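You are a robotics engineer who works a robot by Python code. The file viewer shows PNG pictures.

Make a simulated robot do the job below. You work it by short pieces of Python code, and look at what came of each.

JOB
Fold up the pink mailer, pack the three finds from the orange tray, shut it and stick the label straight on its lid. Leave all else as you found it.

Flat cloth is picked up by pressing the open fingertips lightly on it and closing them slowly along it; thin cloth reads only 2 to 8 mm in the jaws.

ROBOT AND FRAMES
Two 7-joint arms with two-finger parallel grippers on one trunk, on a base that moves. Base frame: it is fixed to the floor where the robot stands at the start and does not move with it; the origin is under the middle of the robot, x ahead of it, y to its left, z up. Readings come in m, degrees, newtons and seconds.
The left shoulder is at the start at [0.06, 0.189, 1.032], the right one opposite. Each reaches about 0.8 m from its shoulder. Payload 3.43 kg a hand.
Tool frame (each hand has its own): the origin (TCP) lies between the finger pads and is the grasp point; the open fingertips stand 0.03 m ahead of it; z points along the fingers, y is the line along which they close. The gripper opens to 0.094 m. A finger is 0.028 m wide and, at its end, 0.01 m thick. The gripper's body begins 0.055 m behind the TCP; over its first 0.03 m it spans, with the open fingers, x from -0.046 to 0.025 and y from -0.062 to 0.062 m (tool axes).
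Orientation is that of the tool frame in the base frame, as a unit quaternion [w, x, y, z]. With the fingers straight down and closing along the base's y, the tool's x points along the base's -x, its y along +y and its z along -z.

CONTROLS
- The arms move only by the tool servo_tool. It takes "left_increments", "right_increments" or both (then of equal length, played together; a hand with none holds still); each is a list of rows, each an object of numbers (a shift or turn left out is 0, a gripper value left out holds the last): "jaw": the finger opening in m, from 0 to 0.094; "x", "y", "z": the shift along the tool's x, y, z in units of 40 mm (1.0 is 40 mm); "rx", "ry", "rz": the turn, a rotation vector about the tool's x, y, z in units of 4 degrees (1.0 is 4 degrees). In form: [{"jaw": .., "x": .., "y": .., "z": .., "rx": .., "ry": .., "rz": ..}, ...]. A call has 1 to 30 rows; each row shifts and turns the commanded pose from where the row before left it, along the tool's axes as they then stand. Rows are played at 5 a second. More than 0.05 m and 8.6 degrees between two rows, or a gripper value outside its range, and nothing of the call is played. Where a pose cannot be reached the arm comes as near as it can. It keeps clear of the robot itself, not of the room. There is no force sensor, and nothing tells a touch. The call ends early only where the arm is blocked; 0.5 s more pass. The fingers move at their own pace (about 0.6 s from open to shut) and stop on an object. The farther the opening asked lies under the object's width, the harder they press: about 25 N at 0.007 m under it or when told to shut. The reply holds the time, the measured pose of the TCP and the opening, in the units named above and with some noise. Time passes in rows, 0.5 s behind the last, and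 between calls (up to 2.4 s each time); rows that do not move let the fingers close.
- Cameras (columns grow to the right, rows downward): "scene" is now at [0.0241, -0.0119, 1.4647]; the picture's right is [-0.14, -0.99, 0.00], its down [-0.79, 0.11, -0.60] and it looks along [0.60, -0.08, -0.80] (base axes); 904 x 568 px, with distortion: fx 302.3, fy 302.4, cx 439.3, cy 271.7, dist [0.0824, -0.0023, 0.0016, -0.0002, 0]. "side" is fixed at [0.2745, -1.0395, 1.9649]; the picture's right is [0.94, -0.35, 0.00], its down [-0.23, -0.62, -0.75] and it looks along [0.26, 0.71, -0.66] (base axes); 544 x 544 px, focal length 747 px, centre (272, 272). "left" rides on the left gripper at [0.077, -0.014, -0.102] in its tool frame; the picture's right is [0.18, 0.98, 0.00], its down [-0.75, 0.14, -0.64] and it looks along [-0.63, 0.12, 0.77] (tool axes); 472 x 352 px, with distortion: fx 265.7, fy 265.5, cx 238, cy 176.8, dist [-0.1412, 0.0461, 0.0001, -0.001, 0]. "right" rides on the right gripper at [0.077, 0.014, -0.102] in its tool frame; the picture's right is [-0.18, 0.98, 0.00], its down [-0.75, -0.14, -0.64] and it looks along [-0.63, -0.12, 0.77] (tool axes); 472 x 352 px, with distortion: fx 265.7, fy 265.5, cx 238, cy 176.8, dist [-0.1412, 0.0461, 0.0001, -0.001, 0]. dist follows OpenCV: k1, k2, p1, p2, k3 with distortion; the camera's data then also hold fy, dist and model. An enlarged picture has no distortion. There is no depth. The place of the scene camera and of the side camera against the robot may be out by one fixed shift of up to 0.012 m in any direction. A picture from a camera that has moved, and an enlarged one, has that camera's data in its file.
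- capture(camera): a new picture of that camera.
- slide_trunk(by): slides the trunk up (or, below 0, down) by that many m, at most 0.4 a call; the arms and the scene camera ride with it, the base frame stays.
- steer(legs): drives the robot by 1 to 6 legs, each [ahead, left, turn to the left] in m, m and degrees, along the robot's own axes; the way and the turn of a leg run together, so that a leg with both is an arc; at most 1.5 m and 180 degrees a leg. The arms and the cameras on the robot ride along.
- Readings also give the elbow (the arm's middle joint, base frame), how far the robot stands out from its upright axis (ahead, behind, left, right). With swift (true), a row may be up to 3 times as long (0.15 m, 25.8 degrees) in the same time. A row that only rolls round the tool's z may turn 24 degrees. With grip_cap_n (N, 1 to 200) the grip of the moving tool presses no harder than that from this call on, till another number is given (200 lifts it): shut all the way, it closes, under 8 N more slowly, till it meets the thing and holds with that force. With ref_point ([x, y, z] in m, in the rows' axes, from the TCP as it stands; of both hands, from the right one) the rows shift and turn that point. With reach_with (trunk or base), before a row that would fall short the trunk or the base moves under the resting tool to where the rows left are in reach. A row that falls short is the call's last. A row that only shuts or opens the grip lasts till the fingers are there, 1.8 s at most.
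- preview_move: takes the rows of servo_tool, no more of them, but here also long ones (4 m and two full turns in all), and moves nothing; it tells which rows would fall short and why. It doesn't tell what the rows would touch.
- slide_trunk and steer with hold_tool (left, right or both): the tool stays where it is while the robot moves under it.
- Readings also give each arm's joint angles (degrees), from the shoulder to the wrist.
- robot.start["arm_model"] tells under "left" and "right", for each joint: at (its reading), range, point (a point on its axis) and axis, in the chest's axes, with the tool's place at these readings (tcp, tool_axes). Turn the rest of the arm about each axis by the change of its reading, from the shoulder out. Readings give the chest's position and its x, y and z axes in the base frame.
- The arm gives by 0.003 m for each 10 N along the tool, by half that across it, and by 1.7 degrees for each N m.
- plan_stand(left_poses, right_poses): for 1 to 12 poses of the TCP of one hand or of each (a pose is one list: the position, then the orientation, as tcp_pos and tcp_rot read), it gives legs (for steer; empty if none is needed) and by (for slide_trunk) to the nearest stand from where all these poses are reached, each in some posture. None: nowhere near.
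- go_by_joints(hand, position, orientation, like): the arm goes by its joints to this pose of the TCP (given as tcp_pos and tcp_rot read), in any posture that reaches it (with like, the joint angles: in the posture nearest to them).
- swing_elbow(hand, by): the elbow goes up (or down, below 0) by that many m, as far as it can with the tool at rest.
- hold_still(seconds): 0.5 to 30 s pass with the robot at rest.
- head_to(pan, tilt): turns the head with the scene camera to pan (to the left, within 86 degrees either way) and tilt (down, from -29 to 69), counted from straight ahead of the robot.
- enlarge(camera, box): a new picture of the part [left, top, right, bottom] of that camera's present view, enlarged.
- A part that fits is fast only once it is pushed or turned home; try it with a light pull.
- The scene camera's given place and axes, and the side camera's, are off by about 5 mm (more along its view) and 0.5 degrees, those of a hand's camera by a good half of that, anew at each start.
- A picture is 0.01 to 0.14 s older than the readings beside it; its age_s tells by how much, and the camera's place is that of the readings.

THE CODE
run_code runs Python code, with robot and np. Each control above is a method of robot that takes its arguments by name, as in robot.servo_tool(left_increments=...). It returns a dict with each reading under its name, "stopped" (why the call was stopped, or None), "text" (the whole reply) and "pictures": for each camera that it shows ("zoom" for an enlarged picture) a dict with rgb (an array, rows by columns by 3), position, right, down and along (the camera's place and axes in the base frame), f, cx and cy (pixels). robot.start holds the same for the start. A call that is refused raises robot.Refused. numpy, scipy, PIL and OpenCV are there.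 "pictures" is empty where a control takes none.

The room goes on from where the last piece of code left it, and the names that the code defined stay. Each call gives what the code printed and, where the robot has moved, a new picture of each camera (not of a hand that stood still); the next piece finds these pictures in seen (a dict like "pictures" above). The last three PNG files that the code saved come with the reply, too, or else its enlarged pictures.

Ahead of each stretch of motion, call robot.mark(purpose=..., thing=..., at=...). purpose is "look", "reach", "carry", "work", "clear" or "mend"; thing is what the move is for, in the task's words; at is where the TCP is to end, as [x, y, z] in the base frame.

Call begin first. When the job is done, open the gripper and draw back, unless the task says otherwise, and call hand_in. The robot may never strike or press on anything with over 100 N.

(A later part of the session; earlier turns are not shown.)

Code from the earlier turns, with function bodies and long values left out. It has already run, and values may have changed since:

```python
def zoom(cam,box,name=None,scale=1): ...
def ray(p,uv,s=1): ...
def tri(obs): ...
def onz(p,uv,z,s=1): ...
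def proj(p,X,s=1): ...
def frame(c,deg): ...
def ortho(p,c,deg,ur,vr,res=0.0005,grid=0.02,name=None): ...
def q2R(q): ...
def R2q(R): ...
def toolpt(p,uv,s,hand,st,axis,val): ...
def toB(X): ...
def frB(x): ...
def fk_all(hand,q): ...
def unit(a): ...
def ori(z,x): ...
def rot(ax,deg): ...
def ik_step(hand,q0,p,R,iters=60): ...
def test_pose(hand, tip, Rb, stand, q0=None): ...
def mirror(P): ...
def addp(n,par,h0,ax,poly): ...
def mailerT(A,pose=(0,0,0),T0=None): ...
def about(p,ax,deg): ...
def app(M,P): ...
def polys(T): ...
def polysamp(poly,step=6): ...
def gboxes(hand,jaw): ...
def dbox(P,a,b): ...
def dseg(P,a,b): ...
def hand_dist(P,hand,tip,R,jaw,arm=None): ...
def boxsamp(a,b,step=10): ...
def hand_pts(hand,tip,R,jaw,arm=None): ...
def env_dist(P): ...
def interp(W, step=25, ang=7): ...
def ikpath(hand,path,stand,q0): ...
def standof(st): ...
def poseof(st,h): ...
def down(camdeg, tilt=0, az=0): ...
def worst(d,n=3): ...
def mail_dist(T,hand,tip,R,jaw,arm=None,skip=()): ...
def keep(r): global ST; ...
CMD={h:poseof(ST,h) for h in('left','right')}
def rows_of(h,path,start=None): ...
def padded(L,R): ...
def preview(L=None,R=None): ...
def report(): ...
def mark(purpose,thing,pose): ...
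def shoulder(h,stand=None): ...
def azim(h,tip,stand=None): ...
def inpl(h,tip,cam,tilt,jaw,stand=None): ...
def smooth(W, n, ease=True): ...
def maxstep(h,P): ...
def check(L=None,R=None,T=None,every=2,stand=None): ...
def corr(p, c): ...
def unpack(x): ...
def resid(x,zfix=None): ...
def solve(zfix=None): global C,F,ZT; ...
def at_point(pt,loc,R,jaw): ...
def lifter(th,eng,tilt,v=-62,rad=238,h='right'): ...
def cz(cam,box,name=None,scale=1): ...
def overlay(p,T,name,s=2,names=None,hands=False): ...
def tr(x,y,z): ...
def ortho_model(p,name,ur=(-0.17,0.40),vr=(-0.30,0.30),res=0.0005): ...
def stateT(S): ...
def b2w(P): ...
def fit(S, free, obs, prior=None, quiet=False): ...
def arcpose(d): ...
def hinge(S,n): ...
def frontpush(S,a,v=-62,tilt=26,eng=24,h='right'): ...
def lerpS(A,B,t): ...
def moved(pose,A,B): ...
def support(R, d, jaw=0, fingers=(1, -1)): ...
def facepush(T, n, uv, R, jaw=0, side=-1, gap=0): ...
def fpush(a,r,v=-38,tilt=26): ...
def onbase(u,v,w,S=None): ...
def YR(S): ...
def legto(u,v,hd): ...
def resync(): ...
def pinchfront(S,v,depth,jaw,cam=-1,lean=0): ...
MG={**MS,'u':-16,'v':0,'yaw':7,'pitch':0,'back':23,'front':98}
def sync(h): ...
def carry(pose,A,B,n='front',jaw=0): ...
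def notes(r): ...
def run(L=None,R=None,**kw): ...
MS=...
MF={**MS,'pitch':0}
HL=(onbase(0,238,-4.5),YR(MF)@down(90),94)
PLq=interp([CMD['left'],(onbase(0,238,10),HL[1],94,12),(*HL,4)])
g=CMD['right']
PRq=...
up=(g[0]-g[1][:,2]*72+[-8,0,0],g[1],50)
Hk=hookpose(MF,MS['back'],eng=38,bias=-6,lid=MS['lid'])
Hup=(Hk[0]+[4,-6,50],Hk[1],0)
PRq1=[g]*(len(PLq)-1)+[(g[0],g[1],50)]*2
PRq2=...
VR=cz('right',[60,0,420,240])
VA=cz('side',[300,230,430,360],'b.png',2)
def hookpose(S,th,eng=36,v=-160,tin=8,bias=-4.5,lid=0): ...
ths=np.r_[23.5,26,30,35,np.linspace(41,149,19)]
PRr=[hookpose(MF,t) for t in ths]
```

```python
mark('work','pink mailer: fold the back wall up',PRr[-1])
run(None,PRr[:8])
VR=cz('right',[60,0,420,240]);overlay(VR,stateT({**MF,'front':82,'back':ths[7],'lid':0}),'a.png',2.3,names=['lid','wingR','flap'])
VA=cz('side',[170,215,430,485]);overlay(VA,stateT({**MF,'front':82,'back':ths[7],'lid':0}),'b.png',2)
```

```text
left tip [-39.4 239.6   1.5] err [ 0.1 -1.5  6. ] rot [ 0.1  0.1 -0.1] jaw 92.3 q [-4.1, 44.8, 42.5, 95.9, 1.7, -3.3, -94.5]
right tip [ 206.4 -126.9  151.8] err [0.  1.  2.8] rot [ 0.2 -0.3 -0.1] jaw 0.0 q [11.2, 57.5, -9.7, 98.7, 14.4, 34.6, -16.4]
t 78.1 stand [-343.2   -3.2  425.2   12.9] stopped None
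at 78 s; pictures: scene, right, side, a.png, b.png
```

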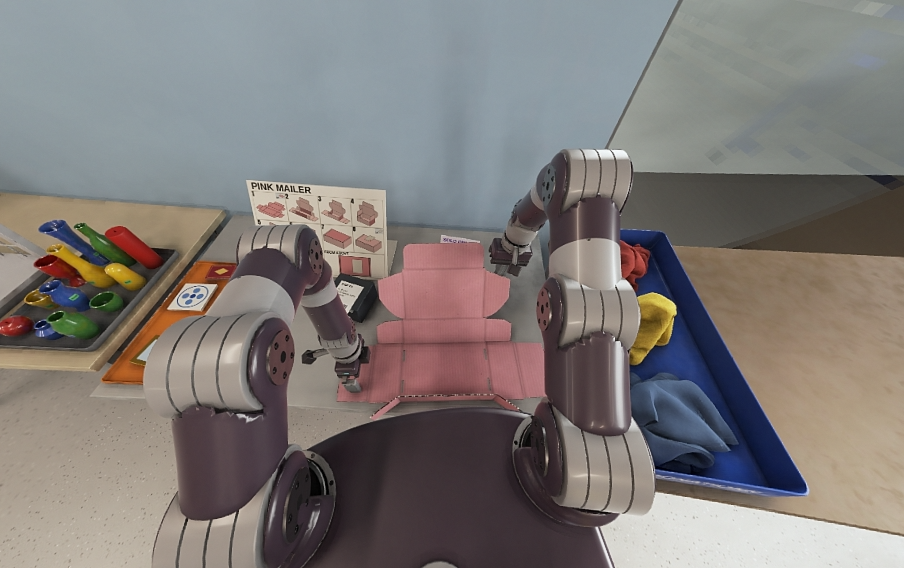

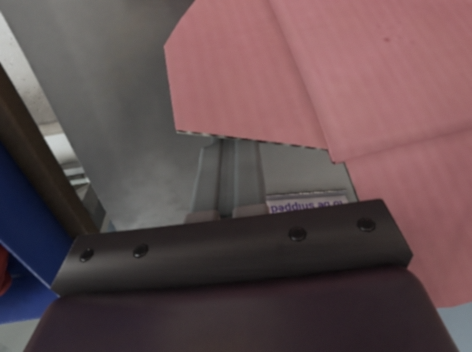

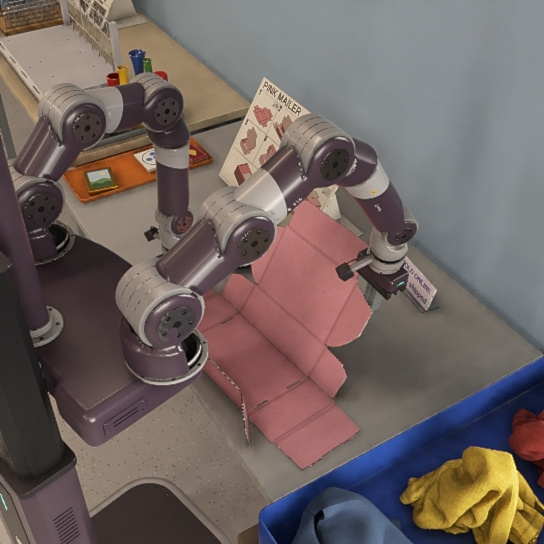

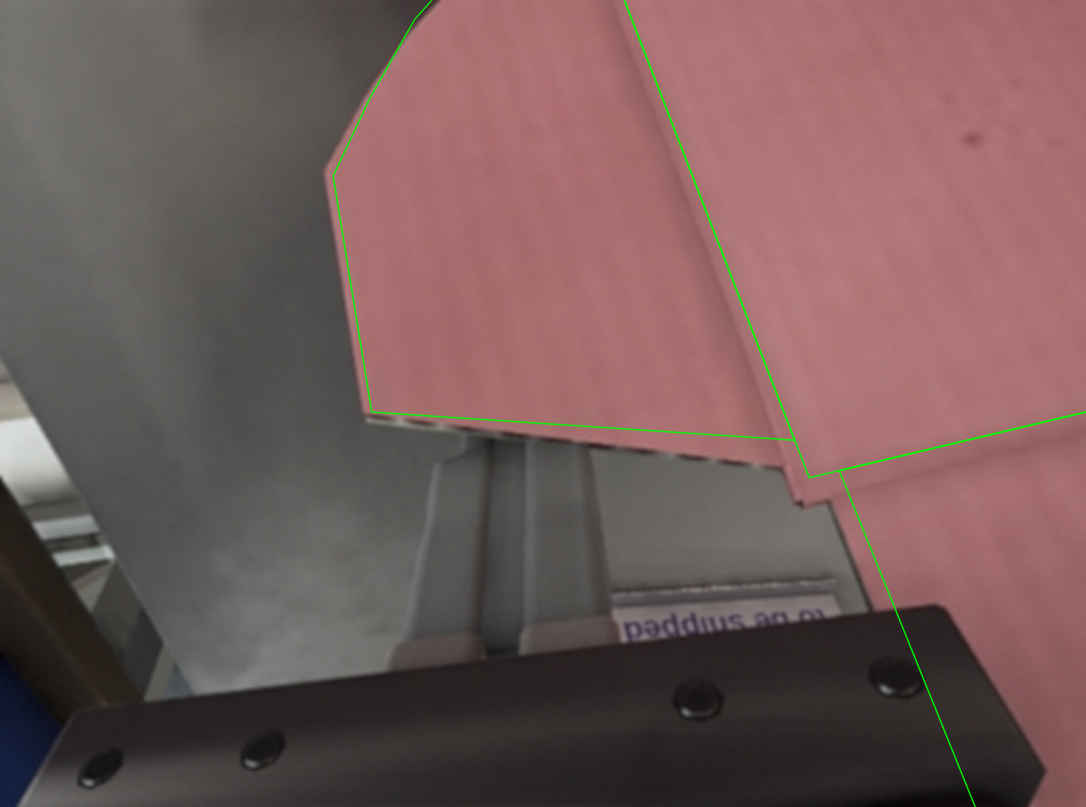

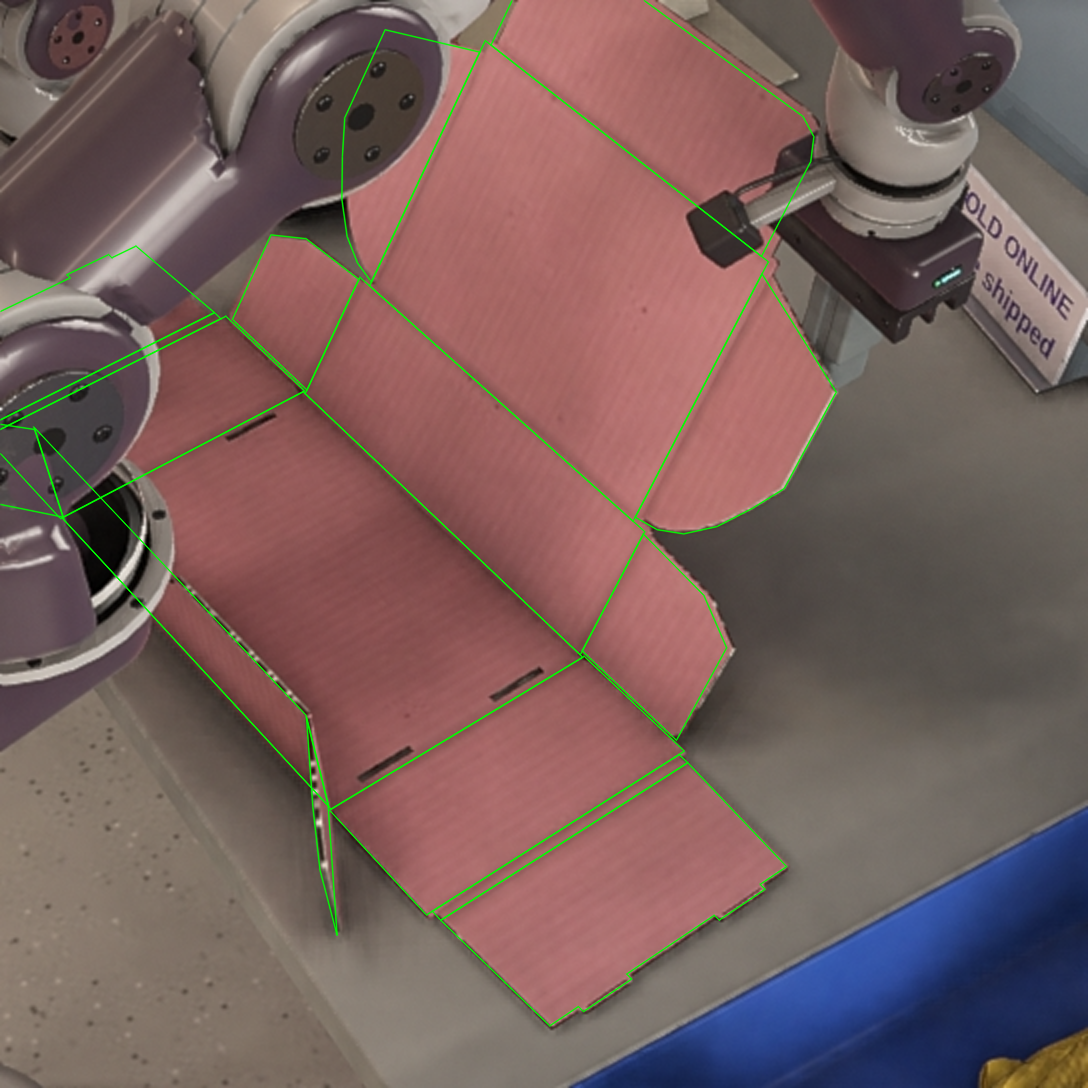

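```python
def backpush(S,th,d,v,tin=8):
    T=stateT({**S,'back':th,'lid':0,'wingR':0});return facepush(T,'back',(79.5+d,v),YR(S)@down(180,tin,90))
tt=np.linspace(119,151,9)
PRs=[hookpose(MF,t) for t in np.linspace(65,113,9)]+[backpush(MF,t,np.interp(t,[113,135,151],[172,135,100]),np.interp(t,[113,132,151],[-155,-148,-105])) for t in tt]
thh=np.r_[np.linspace(65,113,9),tt]
check(None,PRs,[stateT({**MF,'front':82,'back':t,'lid':0}) for t in thh],2);r=preview(None,PRs)
if 'every row is in reach' in r['text']:
    run(None,PRs)
    VA=cz('side',[170,250,400,480],'a.png',2)
```

```text
right maxstep (np.float64(22.5), np.float64(0.0))
 0 | L inL/f-:-4 spL/f-:16 | R [ 11  53  -7 103  15  32 -17] e0 table:158 wingR/F+:2 flap/body:5 | hh elb:318
 2 | L inL/f-:-4 spL/f-:16 | R [ 12  44  -3 112  17  28 -21] e0 table:173 wingR/F+:2 flap/body:5 | hh elb:319
 4 | L inL/f-:-4 spL/f-:16 | R [ 13  37   2 121  21  22 -26] e0 table:179 wingR/F+:1 flap/body:5 | hh wrist:310
 6 | L inL/f-:-4 spL/f-:16 | R [ 13  31   8 127  28  17 -34] e0 table:176 wingR/f+:2 flap/body:9 | hh wrist:304
 8 | L inL/f-:-4 wingL/bbox:12 | R [ 14  25  19 128  41  12 -48] e0 table:165 wingR/f+:2 flap/body:27 | hh wrist:301
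10 | L inL/f-:-4 wingL/bbox:11 | R [ 14  18  38 120  57  10 -63] e0 table:137 wingR/f+:1 lid/f+:29 | hh wrist:297
12 | L inL/f-:-4 wingL/bbox:11 | R [ 13  13  52 112  64   9 -70] e0 table:114 wingR/f-:1 lid/f+:27 | hh wrist:294
14 | L inL/f-:-4 wingL/bbox:12 | R [ 10  11  63 104  70   9 -73] e0 table:90 wingR/f-:2 lid/f+:10 | hh wrist:281
16 | L inL/f-:-4 spL/f-:16 | R [  5  12  70  96  75   8 -73] e0 table:66 wingR/f+:1 lid/f+:2 | hh bbox:265
17 | L inL/f-:-4 spL/f-:16 | R [  3  13  72  92  77   8 -73] e0 table:55 wingR/f-:0 lid/f-:1 | hh bbox:255
PREVIEW every row is in reach
left tip [-39.2 239.4   1.6] err [ 0.2 -1.7  6.1] rot [ 0.2 -0.1 -0.1] jaw 92.4 q [-4.1, 45.1, 42.4, 95.5, 2.0, -3.1, -94.8]
right tip [  -9.4 -103.    64.7] err [-2.3 -2.6  8. ] rot [-0.8  0.4  0.2] jaw 0.0 q [2.9, 14.9, 66.9, 97.0, 80.2, 7.3, -76.4]
t 82.1 stand [-345.6   -4.3  425.7   12.9] stopped None
at 82 s; pictures: scene, right, side, a.png
```

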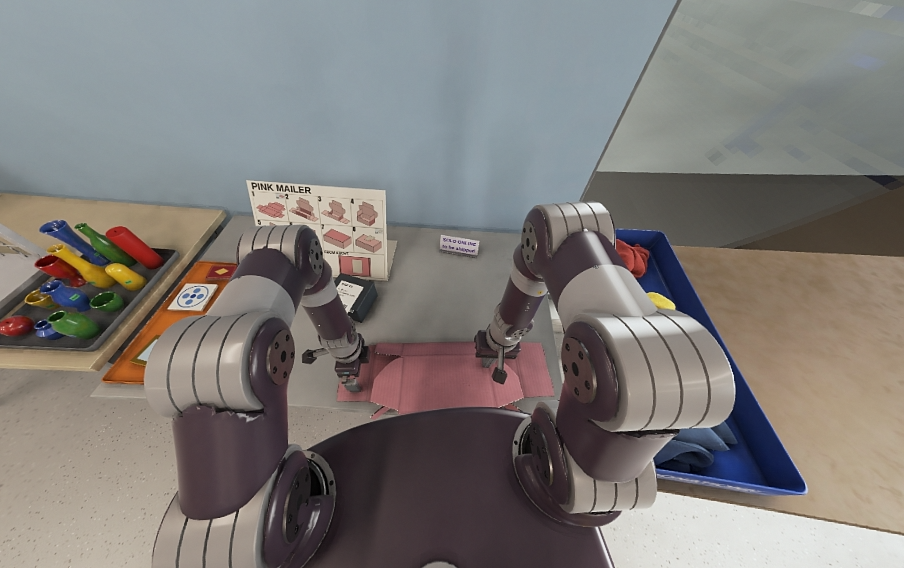

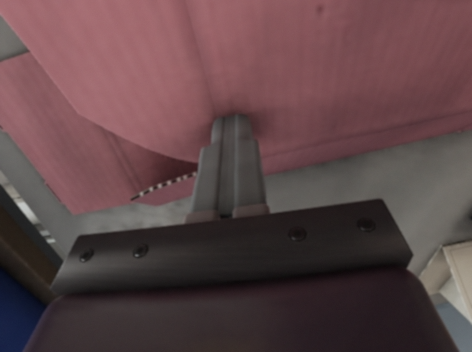

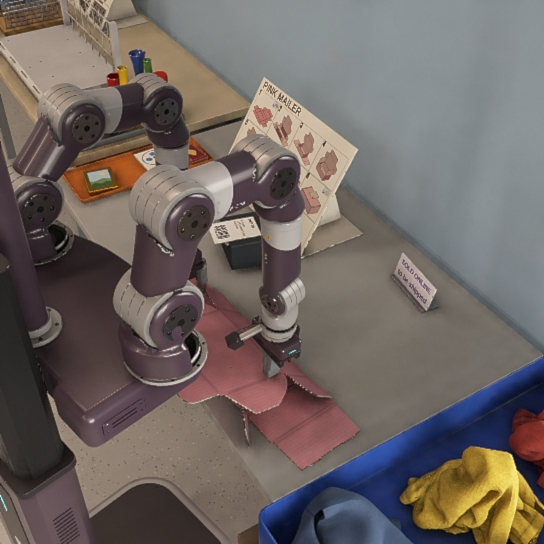

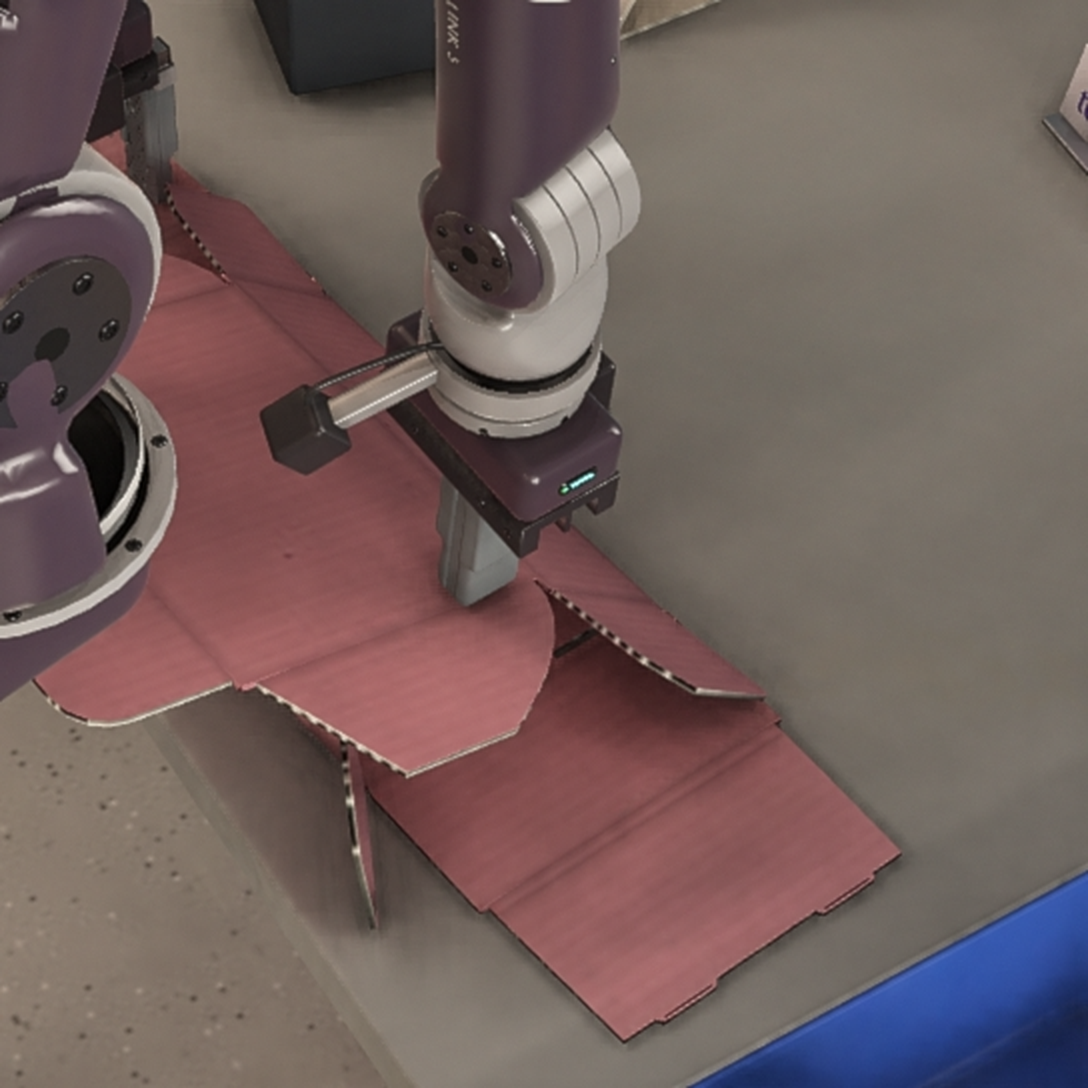

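```python
MS=fit({**MF,'back':142,'lid':15,'earBR':-25,'front':82},['u','v','yaw','back','lid','earBR','wingR','front'],[(VA,2,[('lid',311,-112,238,688),('wingR',280,-180.5,408,774),('wingR',224,-180.5,516,733),('back',156.5,-121,541,585),
('earBR',139,-194.5,697,693),('earBR',82,-194.5,765,697),('inR',73,-284,901,854),('inR',-73,-284,625,1040),('outR',80.5,-201,782,720),('outR',-80.5,-201,484,911),('earFR',-82,-194.5,372,928)])])
```

```text
{'u': -17.0, 'v': 2.9, 'yaw': 6.7, 'pitch': 0.0, 'back': 139.4, 'w': 0.0, 'lid': 25.0, 'front': 90.8, 'outR': 0.1, 'earFR': -32.9, 'earFL': -33.7, 'earBR': -4.8, 'wingR': 0.7} 
 res [ 4  0 -1  1  0 -1  9  9 -3 -1  4  2 -1 -3 -1  1 -4 -4 -7  0  2  0]
at 82 s; pictures: none, as the robot has not moved
```

```python
MF={**MS,'u':-15.5,'v':3.6,'yaw':6.4,'pitch':0}
seq=[(141,90,-98),(140,74,-88),(143,60,-78),(152,58,-76),(162,58,-76),(169,58,-76),(173,58,-76),(173,58,-76),(173,58,-76),
     (163,58,-76),(150,62,-82),(141,78,-100),(134,100,-125),(128,125,-145),(121,150,-153),(113,172,-155)]
PRt=[backpush(MF,*s) for s in seq]+[hookpose(MF,t) for t in np.linspace(106,70,6)]
thh=[min(s[0],158) for s in seq]+list(np.maximum(80,np.linspace(106,70,6)))
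check(None,PRt,[stateT({**MF,'front':82,'back':t,'lid':0,'earBR':0}) for t in thh],2);r=preview(None,PRt)
```

```text
right maxstep (np.float64(34.6), np.float64(0.3))
 0 | L inL/f+:-5 wingL/bbox:16 | R [  2  21  59  98  78   8 -74] e0 table:64 lid/f-:1 wingR/f-:4 | hh bbox:249
 2 | L inL/f+:-5 spL/f+:17 | R [ -2  30  54  93  78   8 -70] e0 table:44 back/f-:1 lid/f+:5 | hh bbox:228
 4 | L inL/f+:-5 spL/f+:17 | R [ -2  28  64  86  81   8 -72] e0 table:23 back/f-:-2 lid/f-:4 | hh bbox:226
 6 | L inL/f+:-5 spL/f+:17 | R [ -3  28  68  81  82   8 -73] e0 table:11 back/f+:-5 lid/f-:0 | hh bbox:226
 8 | L inL/f+:-5 spL/f+:17 | R [ -3  28  69  81  81   8 -72] e0 table:11 back/f+:-5 lid/f-:0 | hh bbox:226
10 | L inL/f+:-5 spL/f+:17 | R [ -1  27  60  90  77   8 -69] e0 table:38 back/f-:1 lid/f+:3 | hh bbox:232
12 | L inL/f+:-5 wingL/bbox:12 | R [  8  21  54 102  70   9 -71] e0 table:79 wingR/f-:1 lid/f+:4 | hh wrist:276
14 | L inL/f+:-5 wingL/bbox:12 | R [ 14  23  32 121  57   9 -65] e0 table:135 wingR/f-:1 lid/f+:31 | hh wrist:299
16 | L inL/f+:-5 spL/f+:17 | R [ 13  31   7 130  33  15 -39] e0 table:172 wingR/f+:2 flap/body:16 | hh wrist:303
18 | L inL/f+:-5 spL/f+:17 | R [ 13  35   4 122  22  21 -27] e0 table:179 wingR/f+:1 flap/body:6 | hh wrist:309
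20 | L inL/f+:-5 spL/f+:17 | R [ 12  42   1 110  17  28 -21] e0 table:173 flap/body:5 wingR/F+:12 | hh elb:319
21 | L inL/f+:-5 spL/f+:17 | R [ 11  47   0 104  16  31 -18] e0 table:166 flap/body:16 lid/body:37 | hh elb:319
PREVIEW every row is in reach
at 84 s; pictures: scene, side
```

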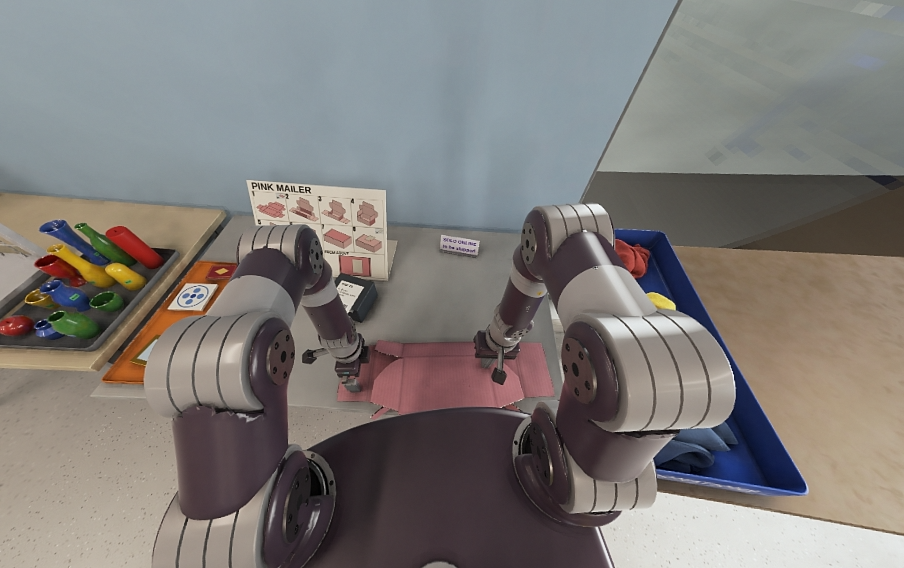

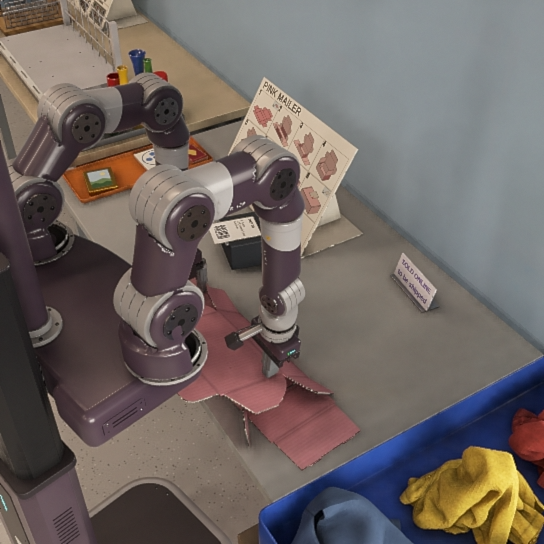

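```python
mark('work','pink mailer: press the back wall over to set its crease',PRt[7])
run(None,PRt)
VA=cz('side',[170,200,430,480],'a.png',2)
VS=cz('scene',[340,240,560,420],'b.png',1.3)
```

```text
NOTES ['stopped in row 7 (right hand): the arm was blocked; the commanded pose is now the measured one']
!!!! STOPPED stopped in row 7 (right hand): the arm was blocked; the commanded pose is now the measured one
left tip [-37.4 240.9   2.1] err [ 2.  -0.2  6.6] rot [ 0.   0.  -0.3] jaw 92.4 q [-4.0, 44.7, 42.2, 96.1, 0.8, -3.1, -93.9]
right tip [ 26.4 -68.9  42.4] err [-141.9   62.8 -124.7] rot [-0.7  0.1 -0. ] jaw 0.0 q [-2.3, 27.9, 56.3, 93.2, 78.3, 7.4, -69.3]
t 85.4 stand [-342.5   -1.9  423.7   12.9] stopped stopped in row 7 (right hand): the arm was blocked; the commanded pose is now the measured one
at 85 s; pictures: scene, right, side, a.png, b.png
```

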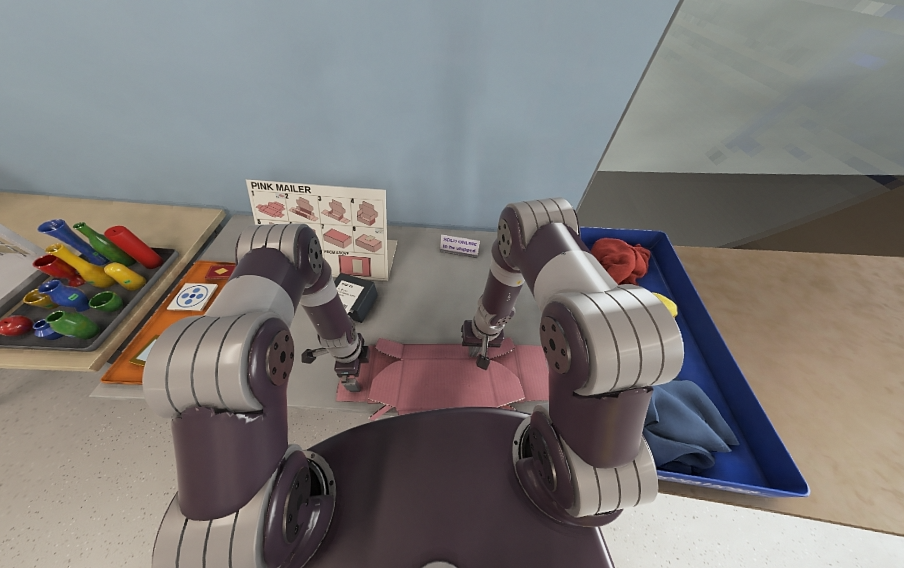

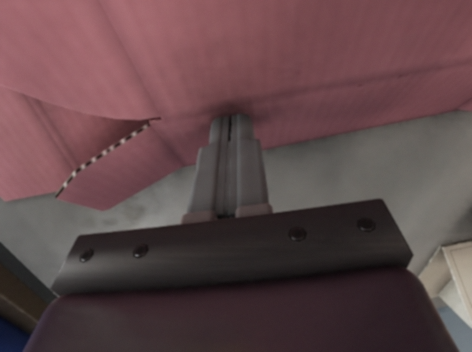

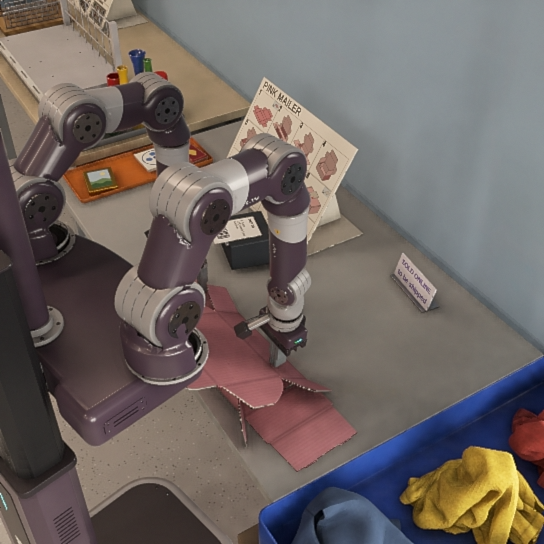

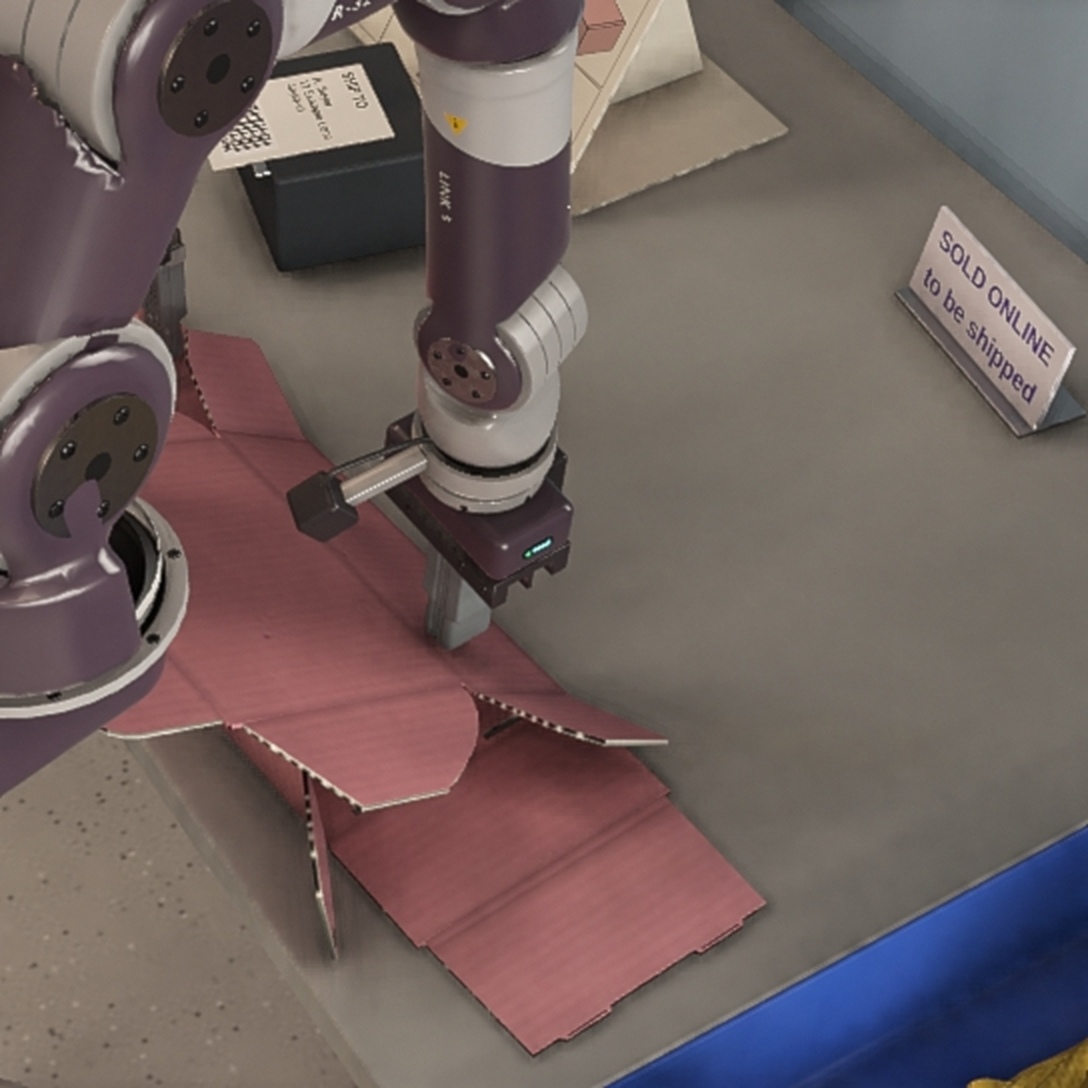

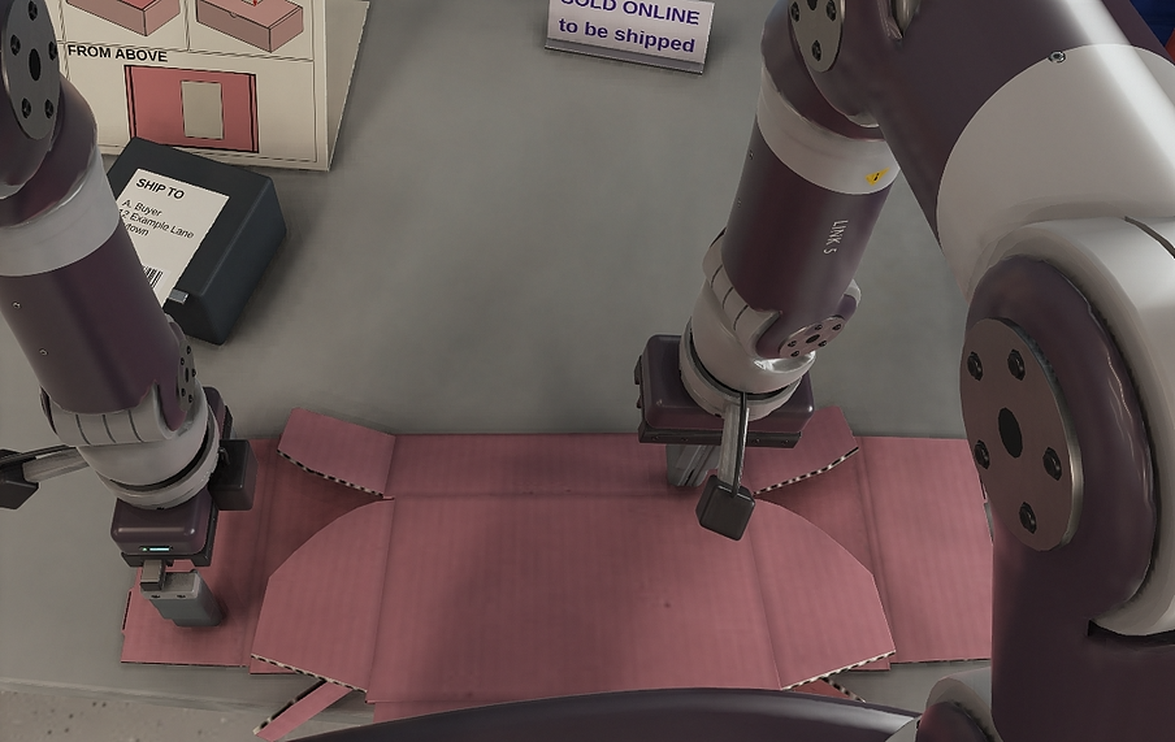

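```python
sync('right')
MS=fit({**MF,'back':146,'lid':10,'earBR':-33,'earBL':-33,'front':85},['u','v','yaw','back','lid','earBR','earBL','front'],[(VA,2,[('lid',311,-112,226,726),('wingR',280,-180.5,361,809),('wingR',224,-180.5,447,791),('back',156.5,-121,473,693),
('earBR',139,-194.5,607,743),('earBR',82,-194.5,668,742),('inR',73,-284,766,903),('inR',-73,-284,532,1054),('outR',80.5,-201,670,793),('outR',-80.5,-201,420,947),('earFR',-82,-194.5,335,958)]),
(VS,1.3,[('earBL',139,194.5,277,450),('earBL',82,194.5,293,409),('back',156.5,121,385,495),('back',79.5,121,395,435),('wingL',280,180.5,251,656),('wingR',280,-180.5,895,653),('earBR',139,-194.5,858,448),('inL',-73,284,121,662)])])
tip,R,j=poseof(ST,'right');print(app(np.linalg.inv(stateT(MS)['back']),[tip]))
```

```text
{'u': -19.8, 'v': 2.3, 'yaw': 5.3, 'pitch': 0.0, 'back': 143.8, 'w': 0.0, 'lid': 10.7, 'front': 94.3, 'outR': 0.1, 'earFR': -32.9, 'earFL': -33.7, 'earBR': -20.1, 'wingR': 0.7, 'earBL': -19.6} 
 res [ 7  2  3  2  4  2  4  4  1  0  7  2  0  3  1  4 -1  0 -4  2 -4  0 -3  0 -2 -1 -7  3 -3  2 -3 -2 -6  0 -4  0 -4  0]
[[136.0754 -75.2187  -9.5591]]
at 85 s; pictures: none, as the robot has not moved
```

```python
MF={**MS,'pitch':0}
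g=CMD['right'];nrm=stateT({**MF,'back':152})['back'][:3,2];print(nrm)
dirn=unit([-0.15,0,-1])
PRu=[(g[0]+dirn*d,g[1],0) for d in (5,9,11,12.5,14,15,16,17)]
run(None,PRu)
VA=cz('side',[170,200,430,480],'a.png',2)
```

```text
[-0.4675 -0.0431 -0.8829]
left tip [-39.3 240.8   3.4] err [ 0.2 -0.3  7.9] rot [ 0.   0.  -0.2] jaw 92.4 q [-4.0, 45.1, 42.2, 95.8, 1.1, -3.0, -94.0]
right tip [ 22.8 -69.5  36.7] err [-1.1 -0.6 11. ] rot [0.1 0.1 0. ] jaw 0.0 q [-2.2, 28.6, 58.4, 90.6, 78.6, 7.6, -69.7]
t 87.3 stand [-346.3   -2.6  424.6   12.9] stopped None
at 87 s; pictures: scene, right, side, a.png
```

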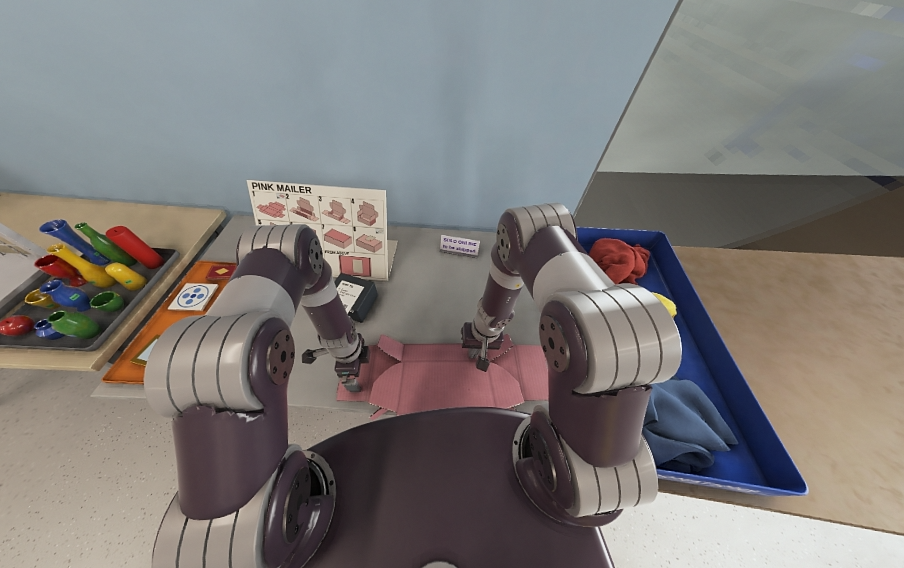

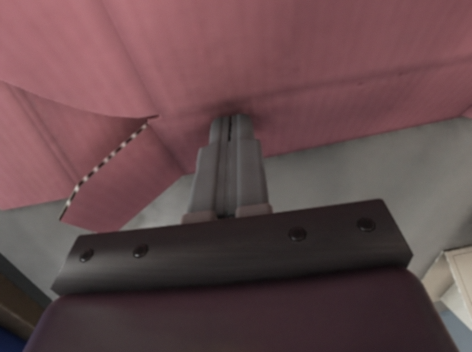

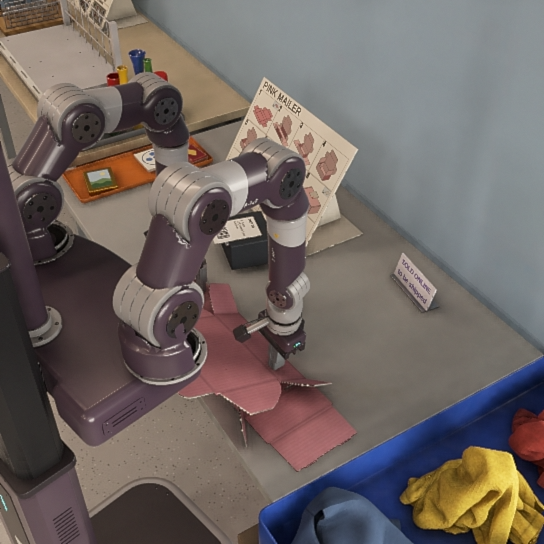

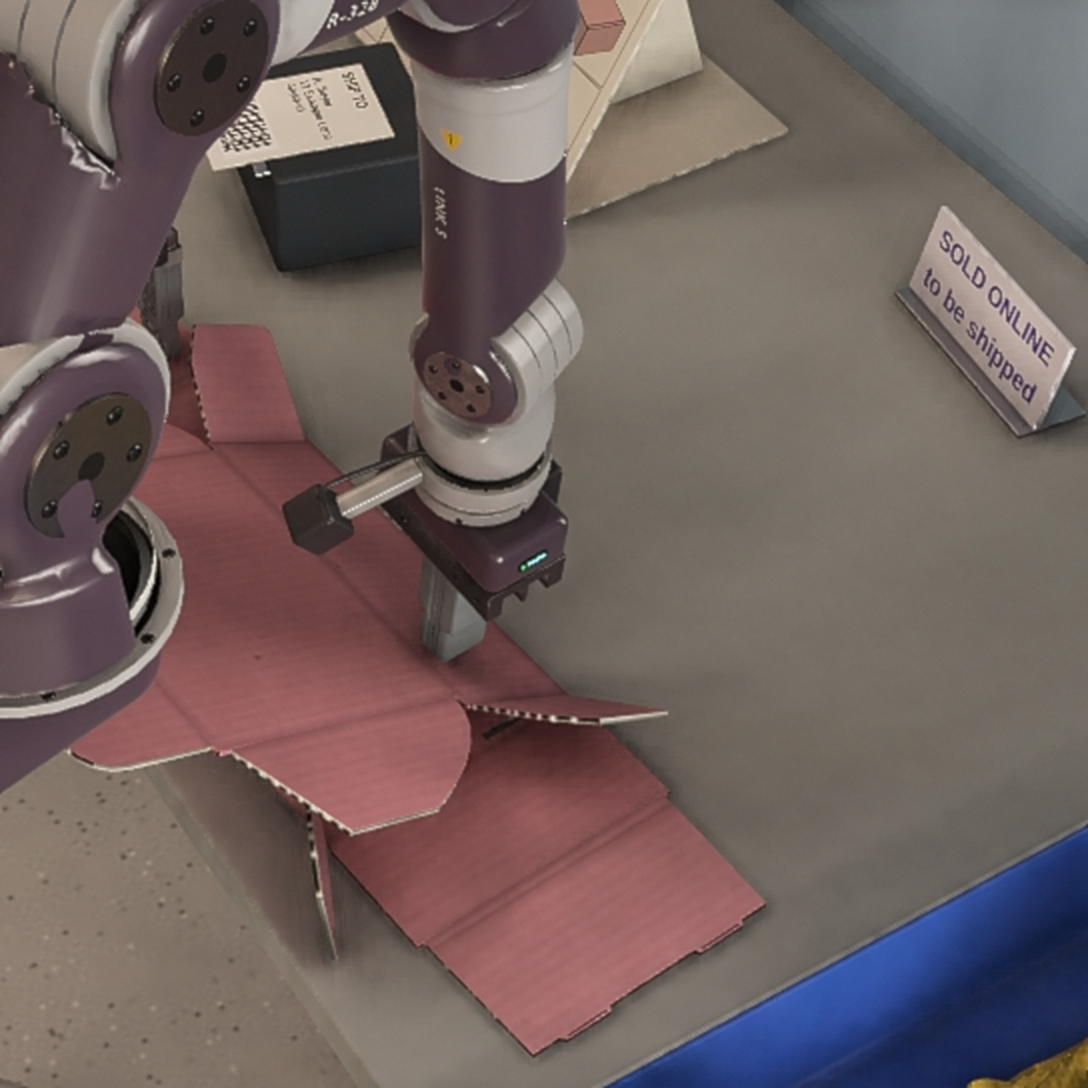

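```python
VA=cz('side',[210,330,370,480],'a.png',2)
```

```text
at 89 s; pictures: a.png
```

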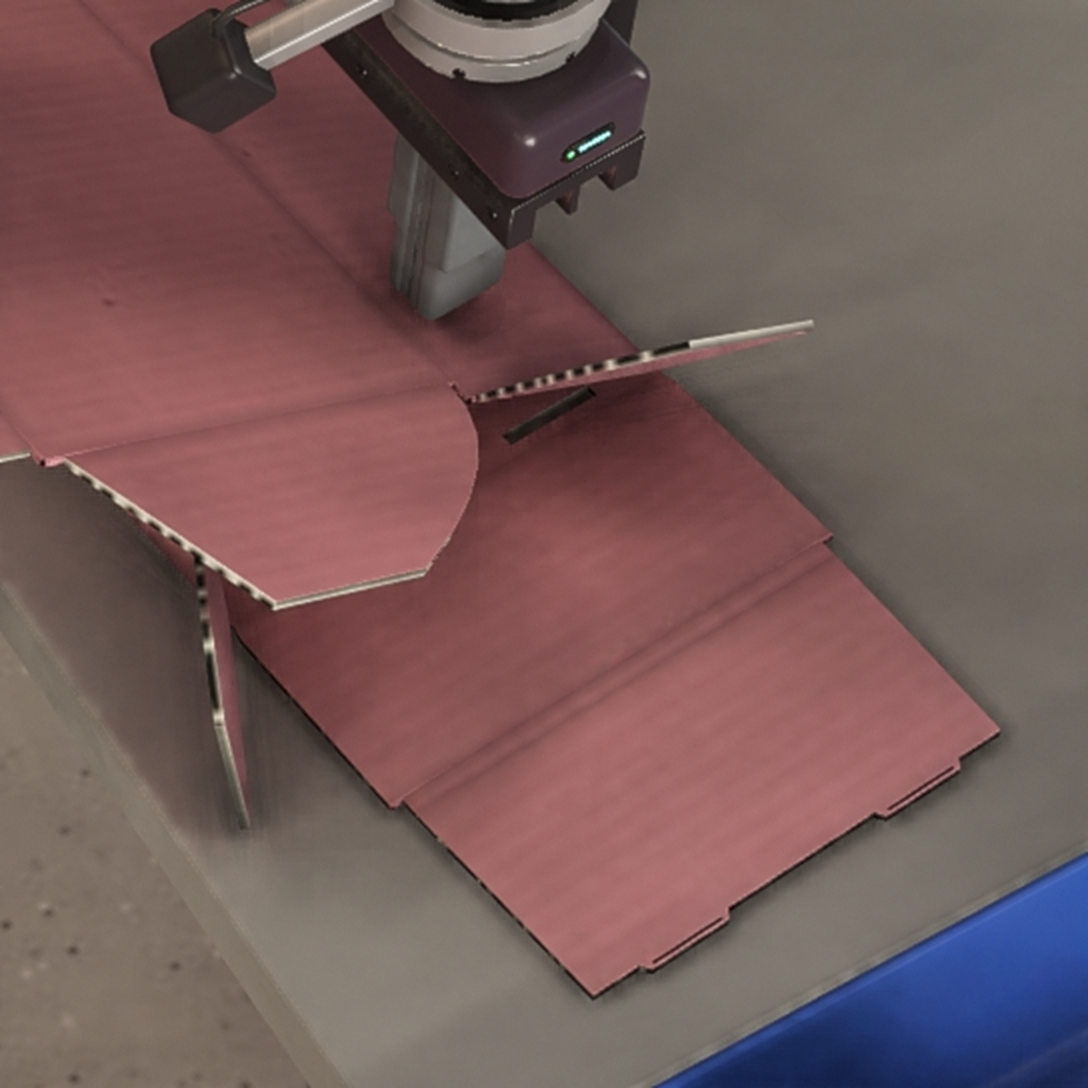

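```python
MS=fit({**MF,'back':152,'lid':5,'earBR':-42},['u','v','yaw','back','lid','earBR'],[(VA,2,[('lid',311,-112,42,462),('wingR',280,-180.5,274,605),('wingR',224,-180.5,426,572),('back',156.5,-121,468,402),
('earBR',139,-194.5,690,345),('earBR',82,-194.5,813,324),('inR',73,-284,999,731),('inR',-73,-284,593,994),('outR',80.5,-201,832,538),('outR',-80.5,-201,393,806)])])
MF={**MS,'pitch':0}
seq=[(156,58,-76),(149,62,-80),(141,78,-92),(134,100,-118),(128,125,-142),(121,150,-153),(113,172,-155)]
PRt=[backpush(MF,*s) for s in seq]+[hookpose(MF,t) for t in np.linspace(106,66,7)]
print(maxstep('right',PRt),PRt[0][0],CMD['right'][0])
mark('clear','pink mailer: let the back wall spring back',PRt[-1])
run(None,PRt)
VA=cz('side',[170,200,430,480],'a.png',2)
VS=cz('scene',[340,240,560,420],'b.png',1.3)
```

```text
{'u': -20.5, 'v': 3.8, 'yaw': 5.5, 'pitch': 0.0, 'back': 153.8, 'w': 0.0, 'lid': 0.9, 'front': 94.3, 'outR': 0.1, 'earFR': -32.9, 'earFL': -33.7, 'earBR': -49.1, 'wingR': 0.7, 'earBL': -19.6} 
 res [ 3  0  1  1  0  0  4  2 -1  1  9 -1 -1 -2 -1  2 -4 -6 -6  0]
(np.float64(36.1), np.float64(1.1)) [ 16.0351 -68.9673  31.2857] [ 23.9136 -68.9438  25.6334]
left tip [-38.3 239.2   2.3] err [ 1.1 -1.9  6.8] rot [ 0.1  0.1 -0.3] jaw 92.4 q [-4.2, 44.8, 42.3, 96.1, 1.2, -3.4, -94.1]
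right tip [ 175.3 -132.7  159.2] err [ 0.3  0.2 -2.3] rot [ 0.2 -0.4  0.1] jaw 0.0 q [11.9, 47.6, -0.6, 104.1, 16.3, 30.1, -18.9]
t 92.6 stand [-342.5   -2.9  425.1   12.9] stopped None
at 93 s; pictures: scene, right, side, a.png, b.png
```

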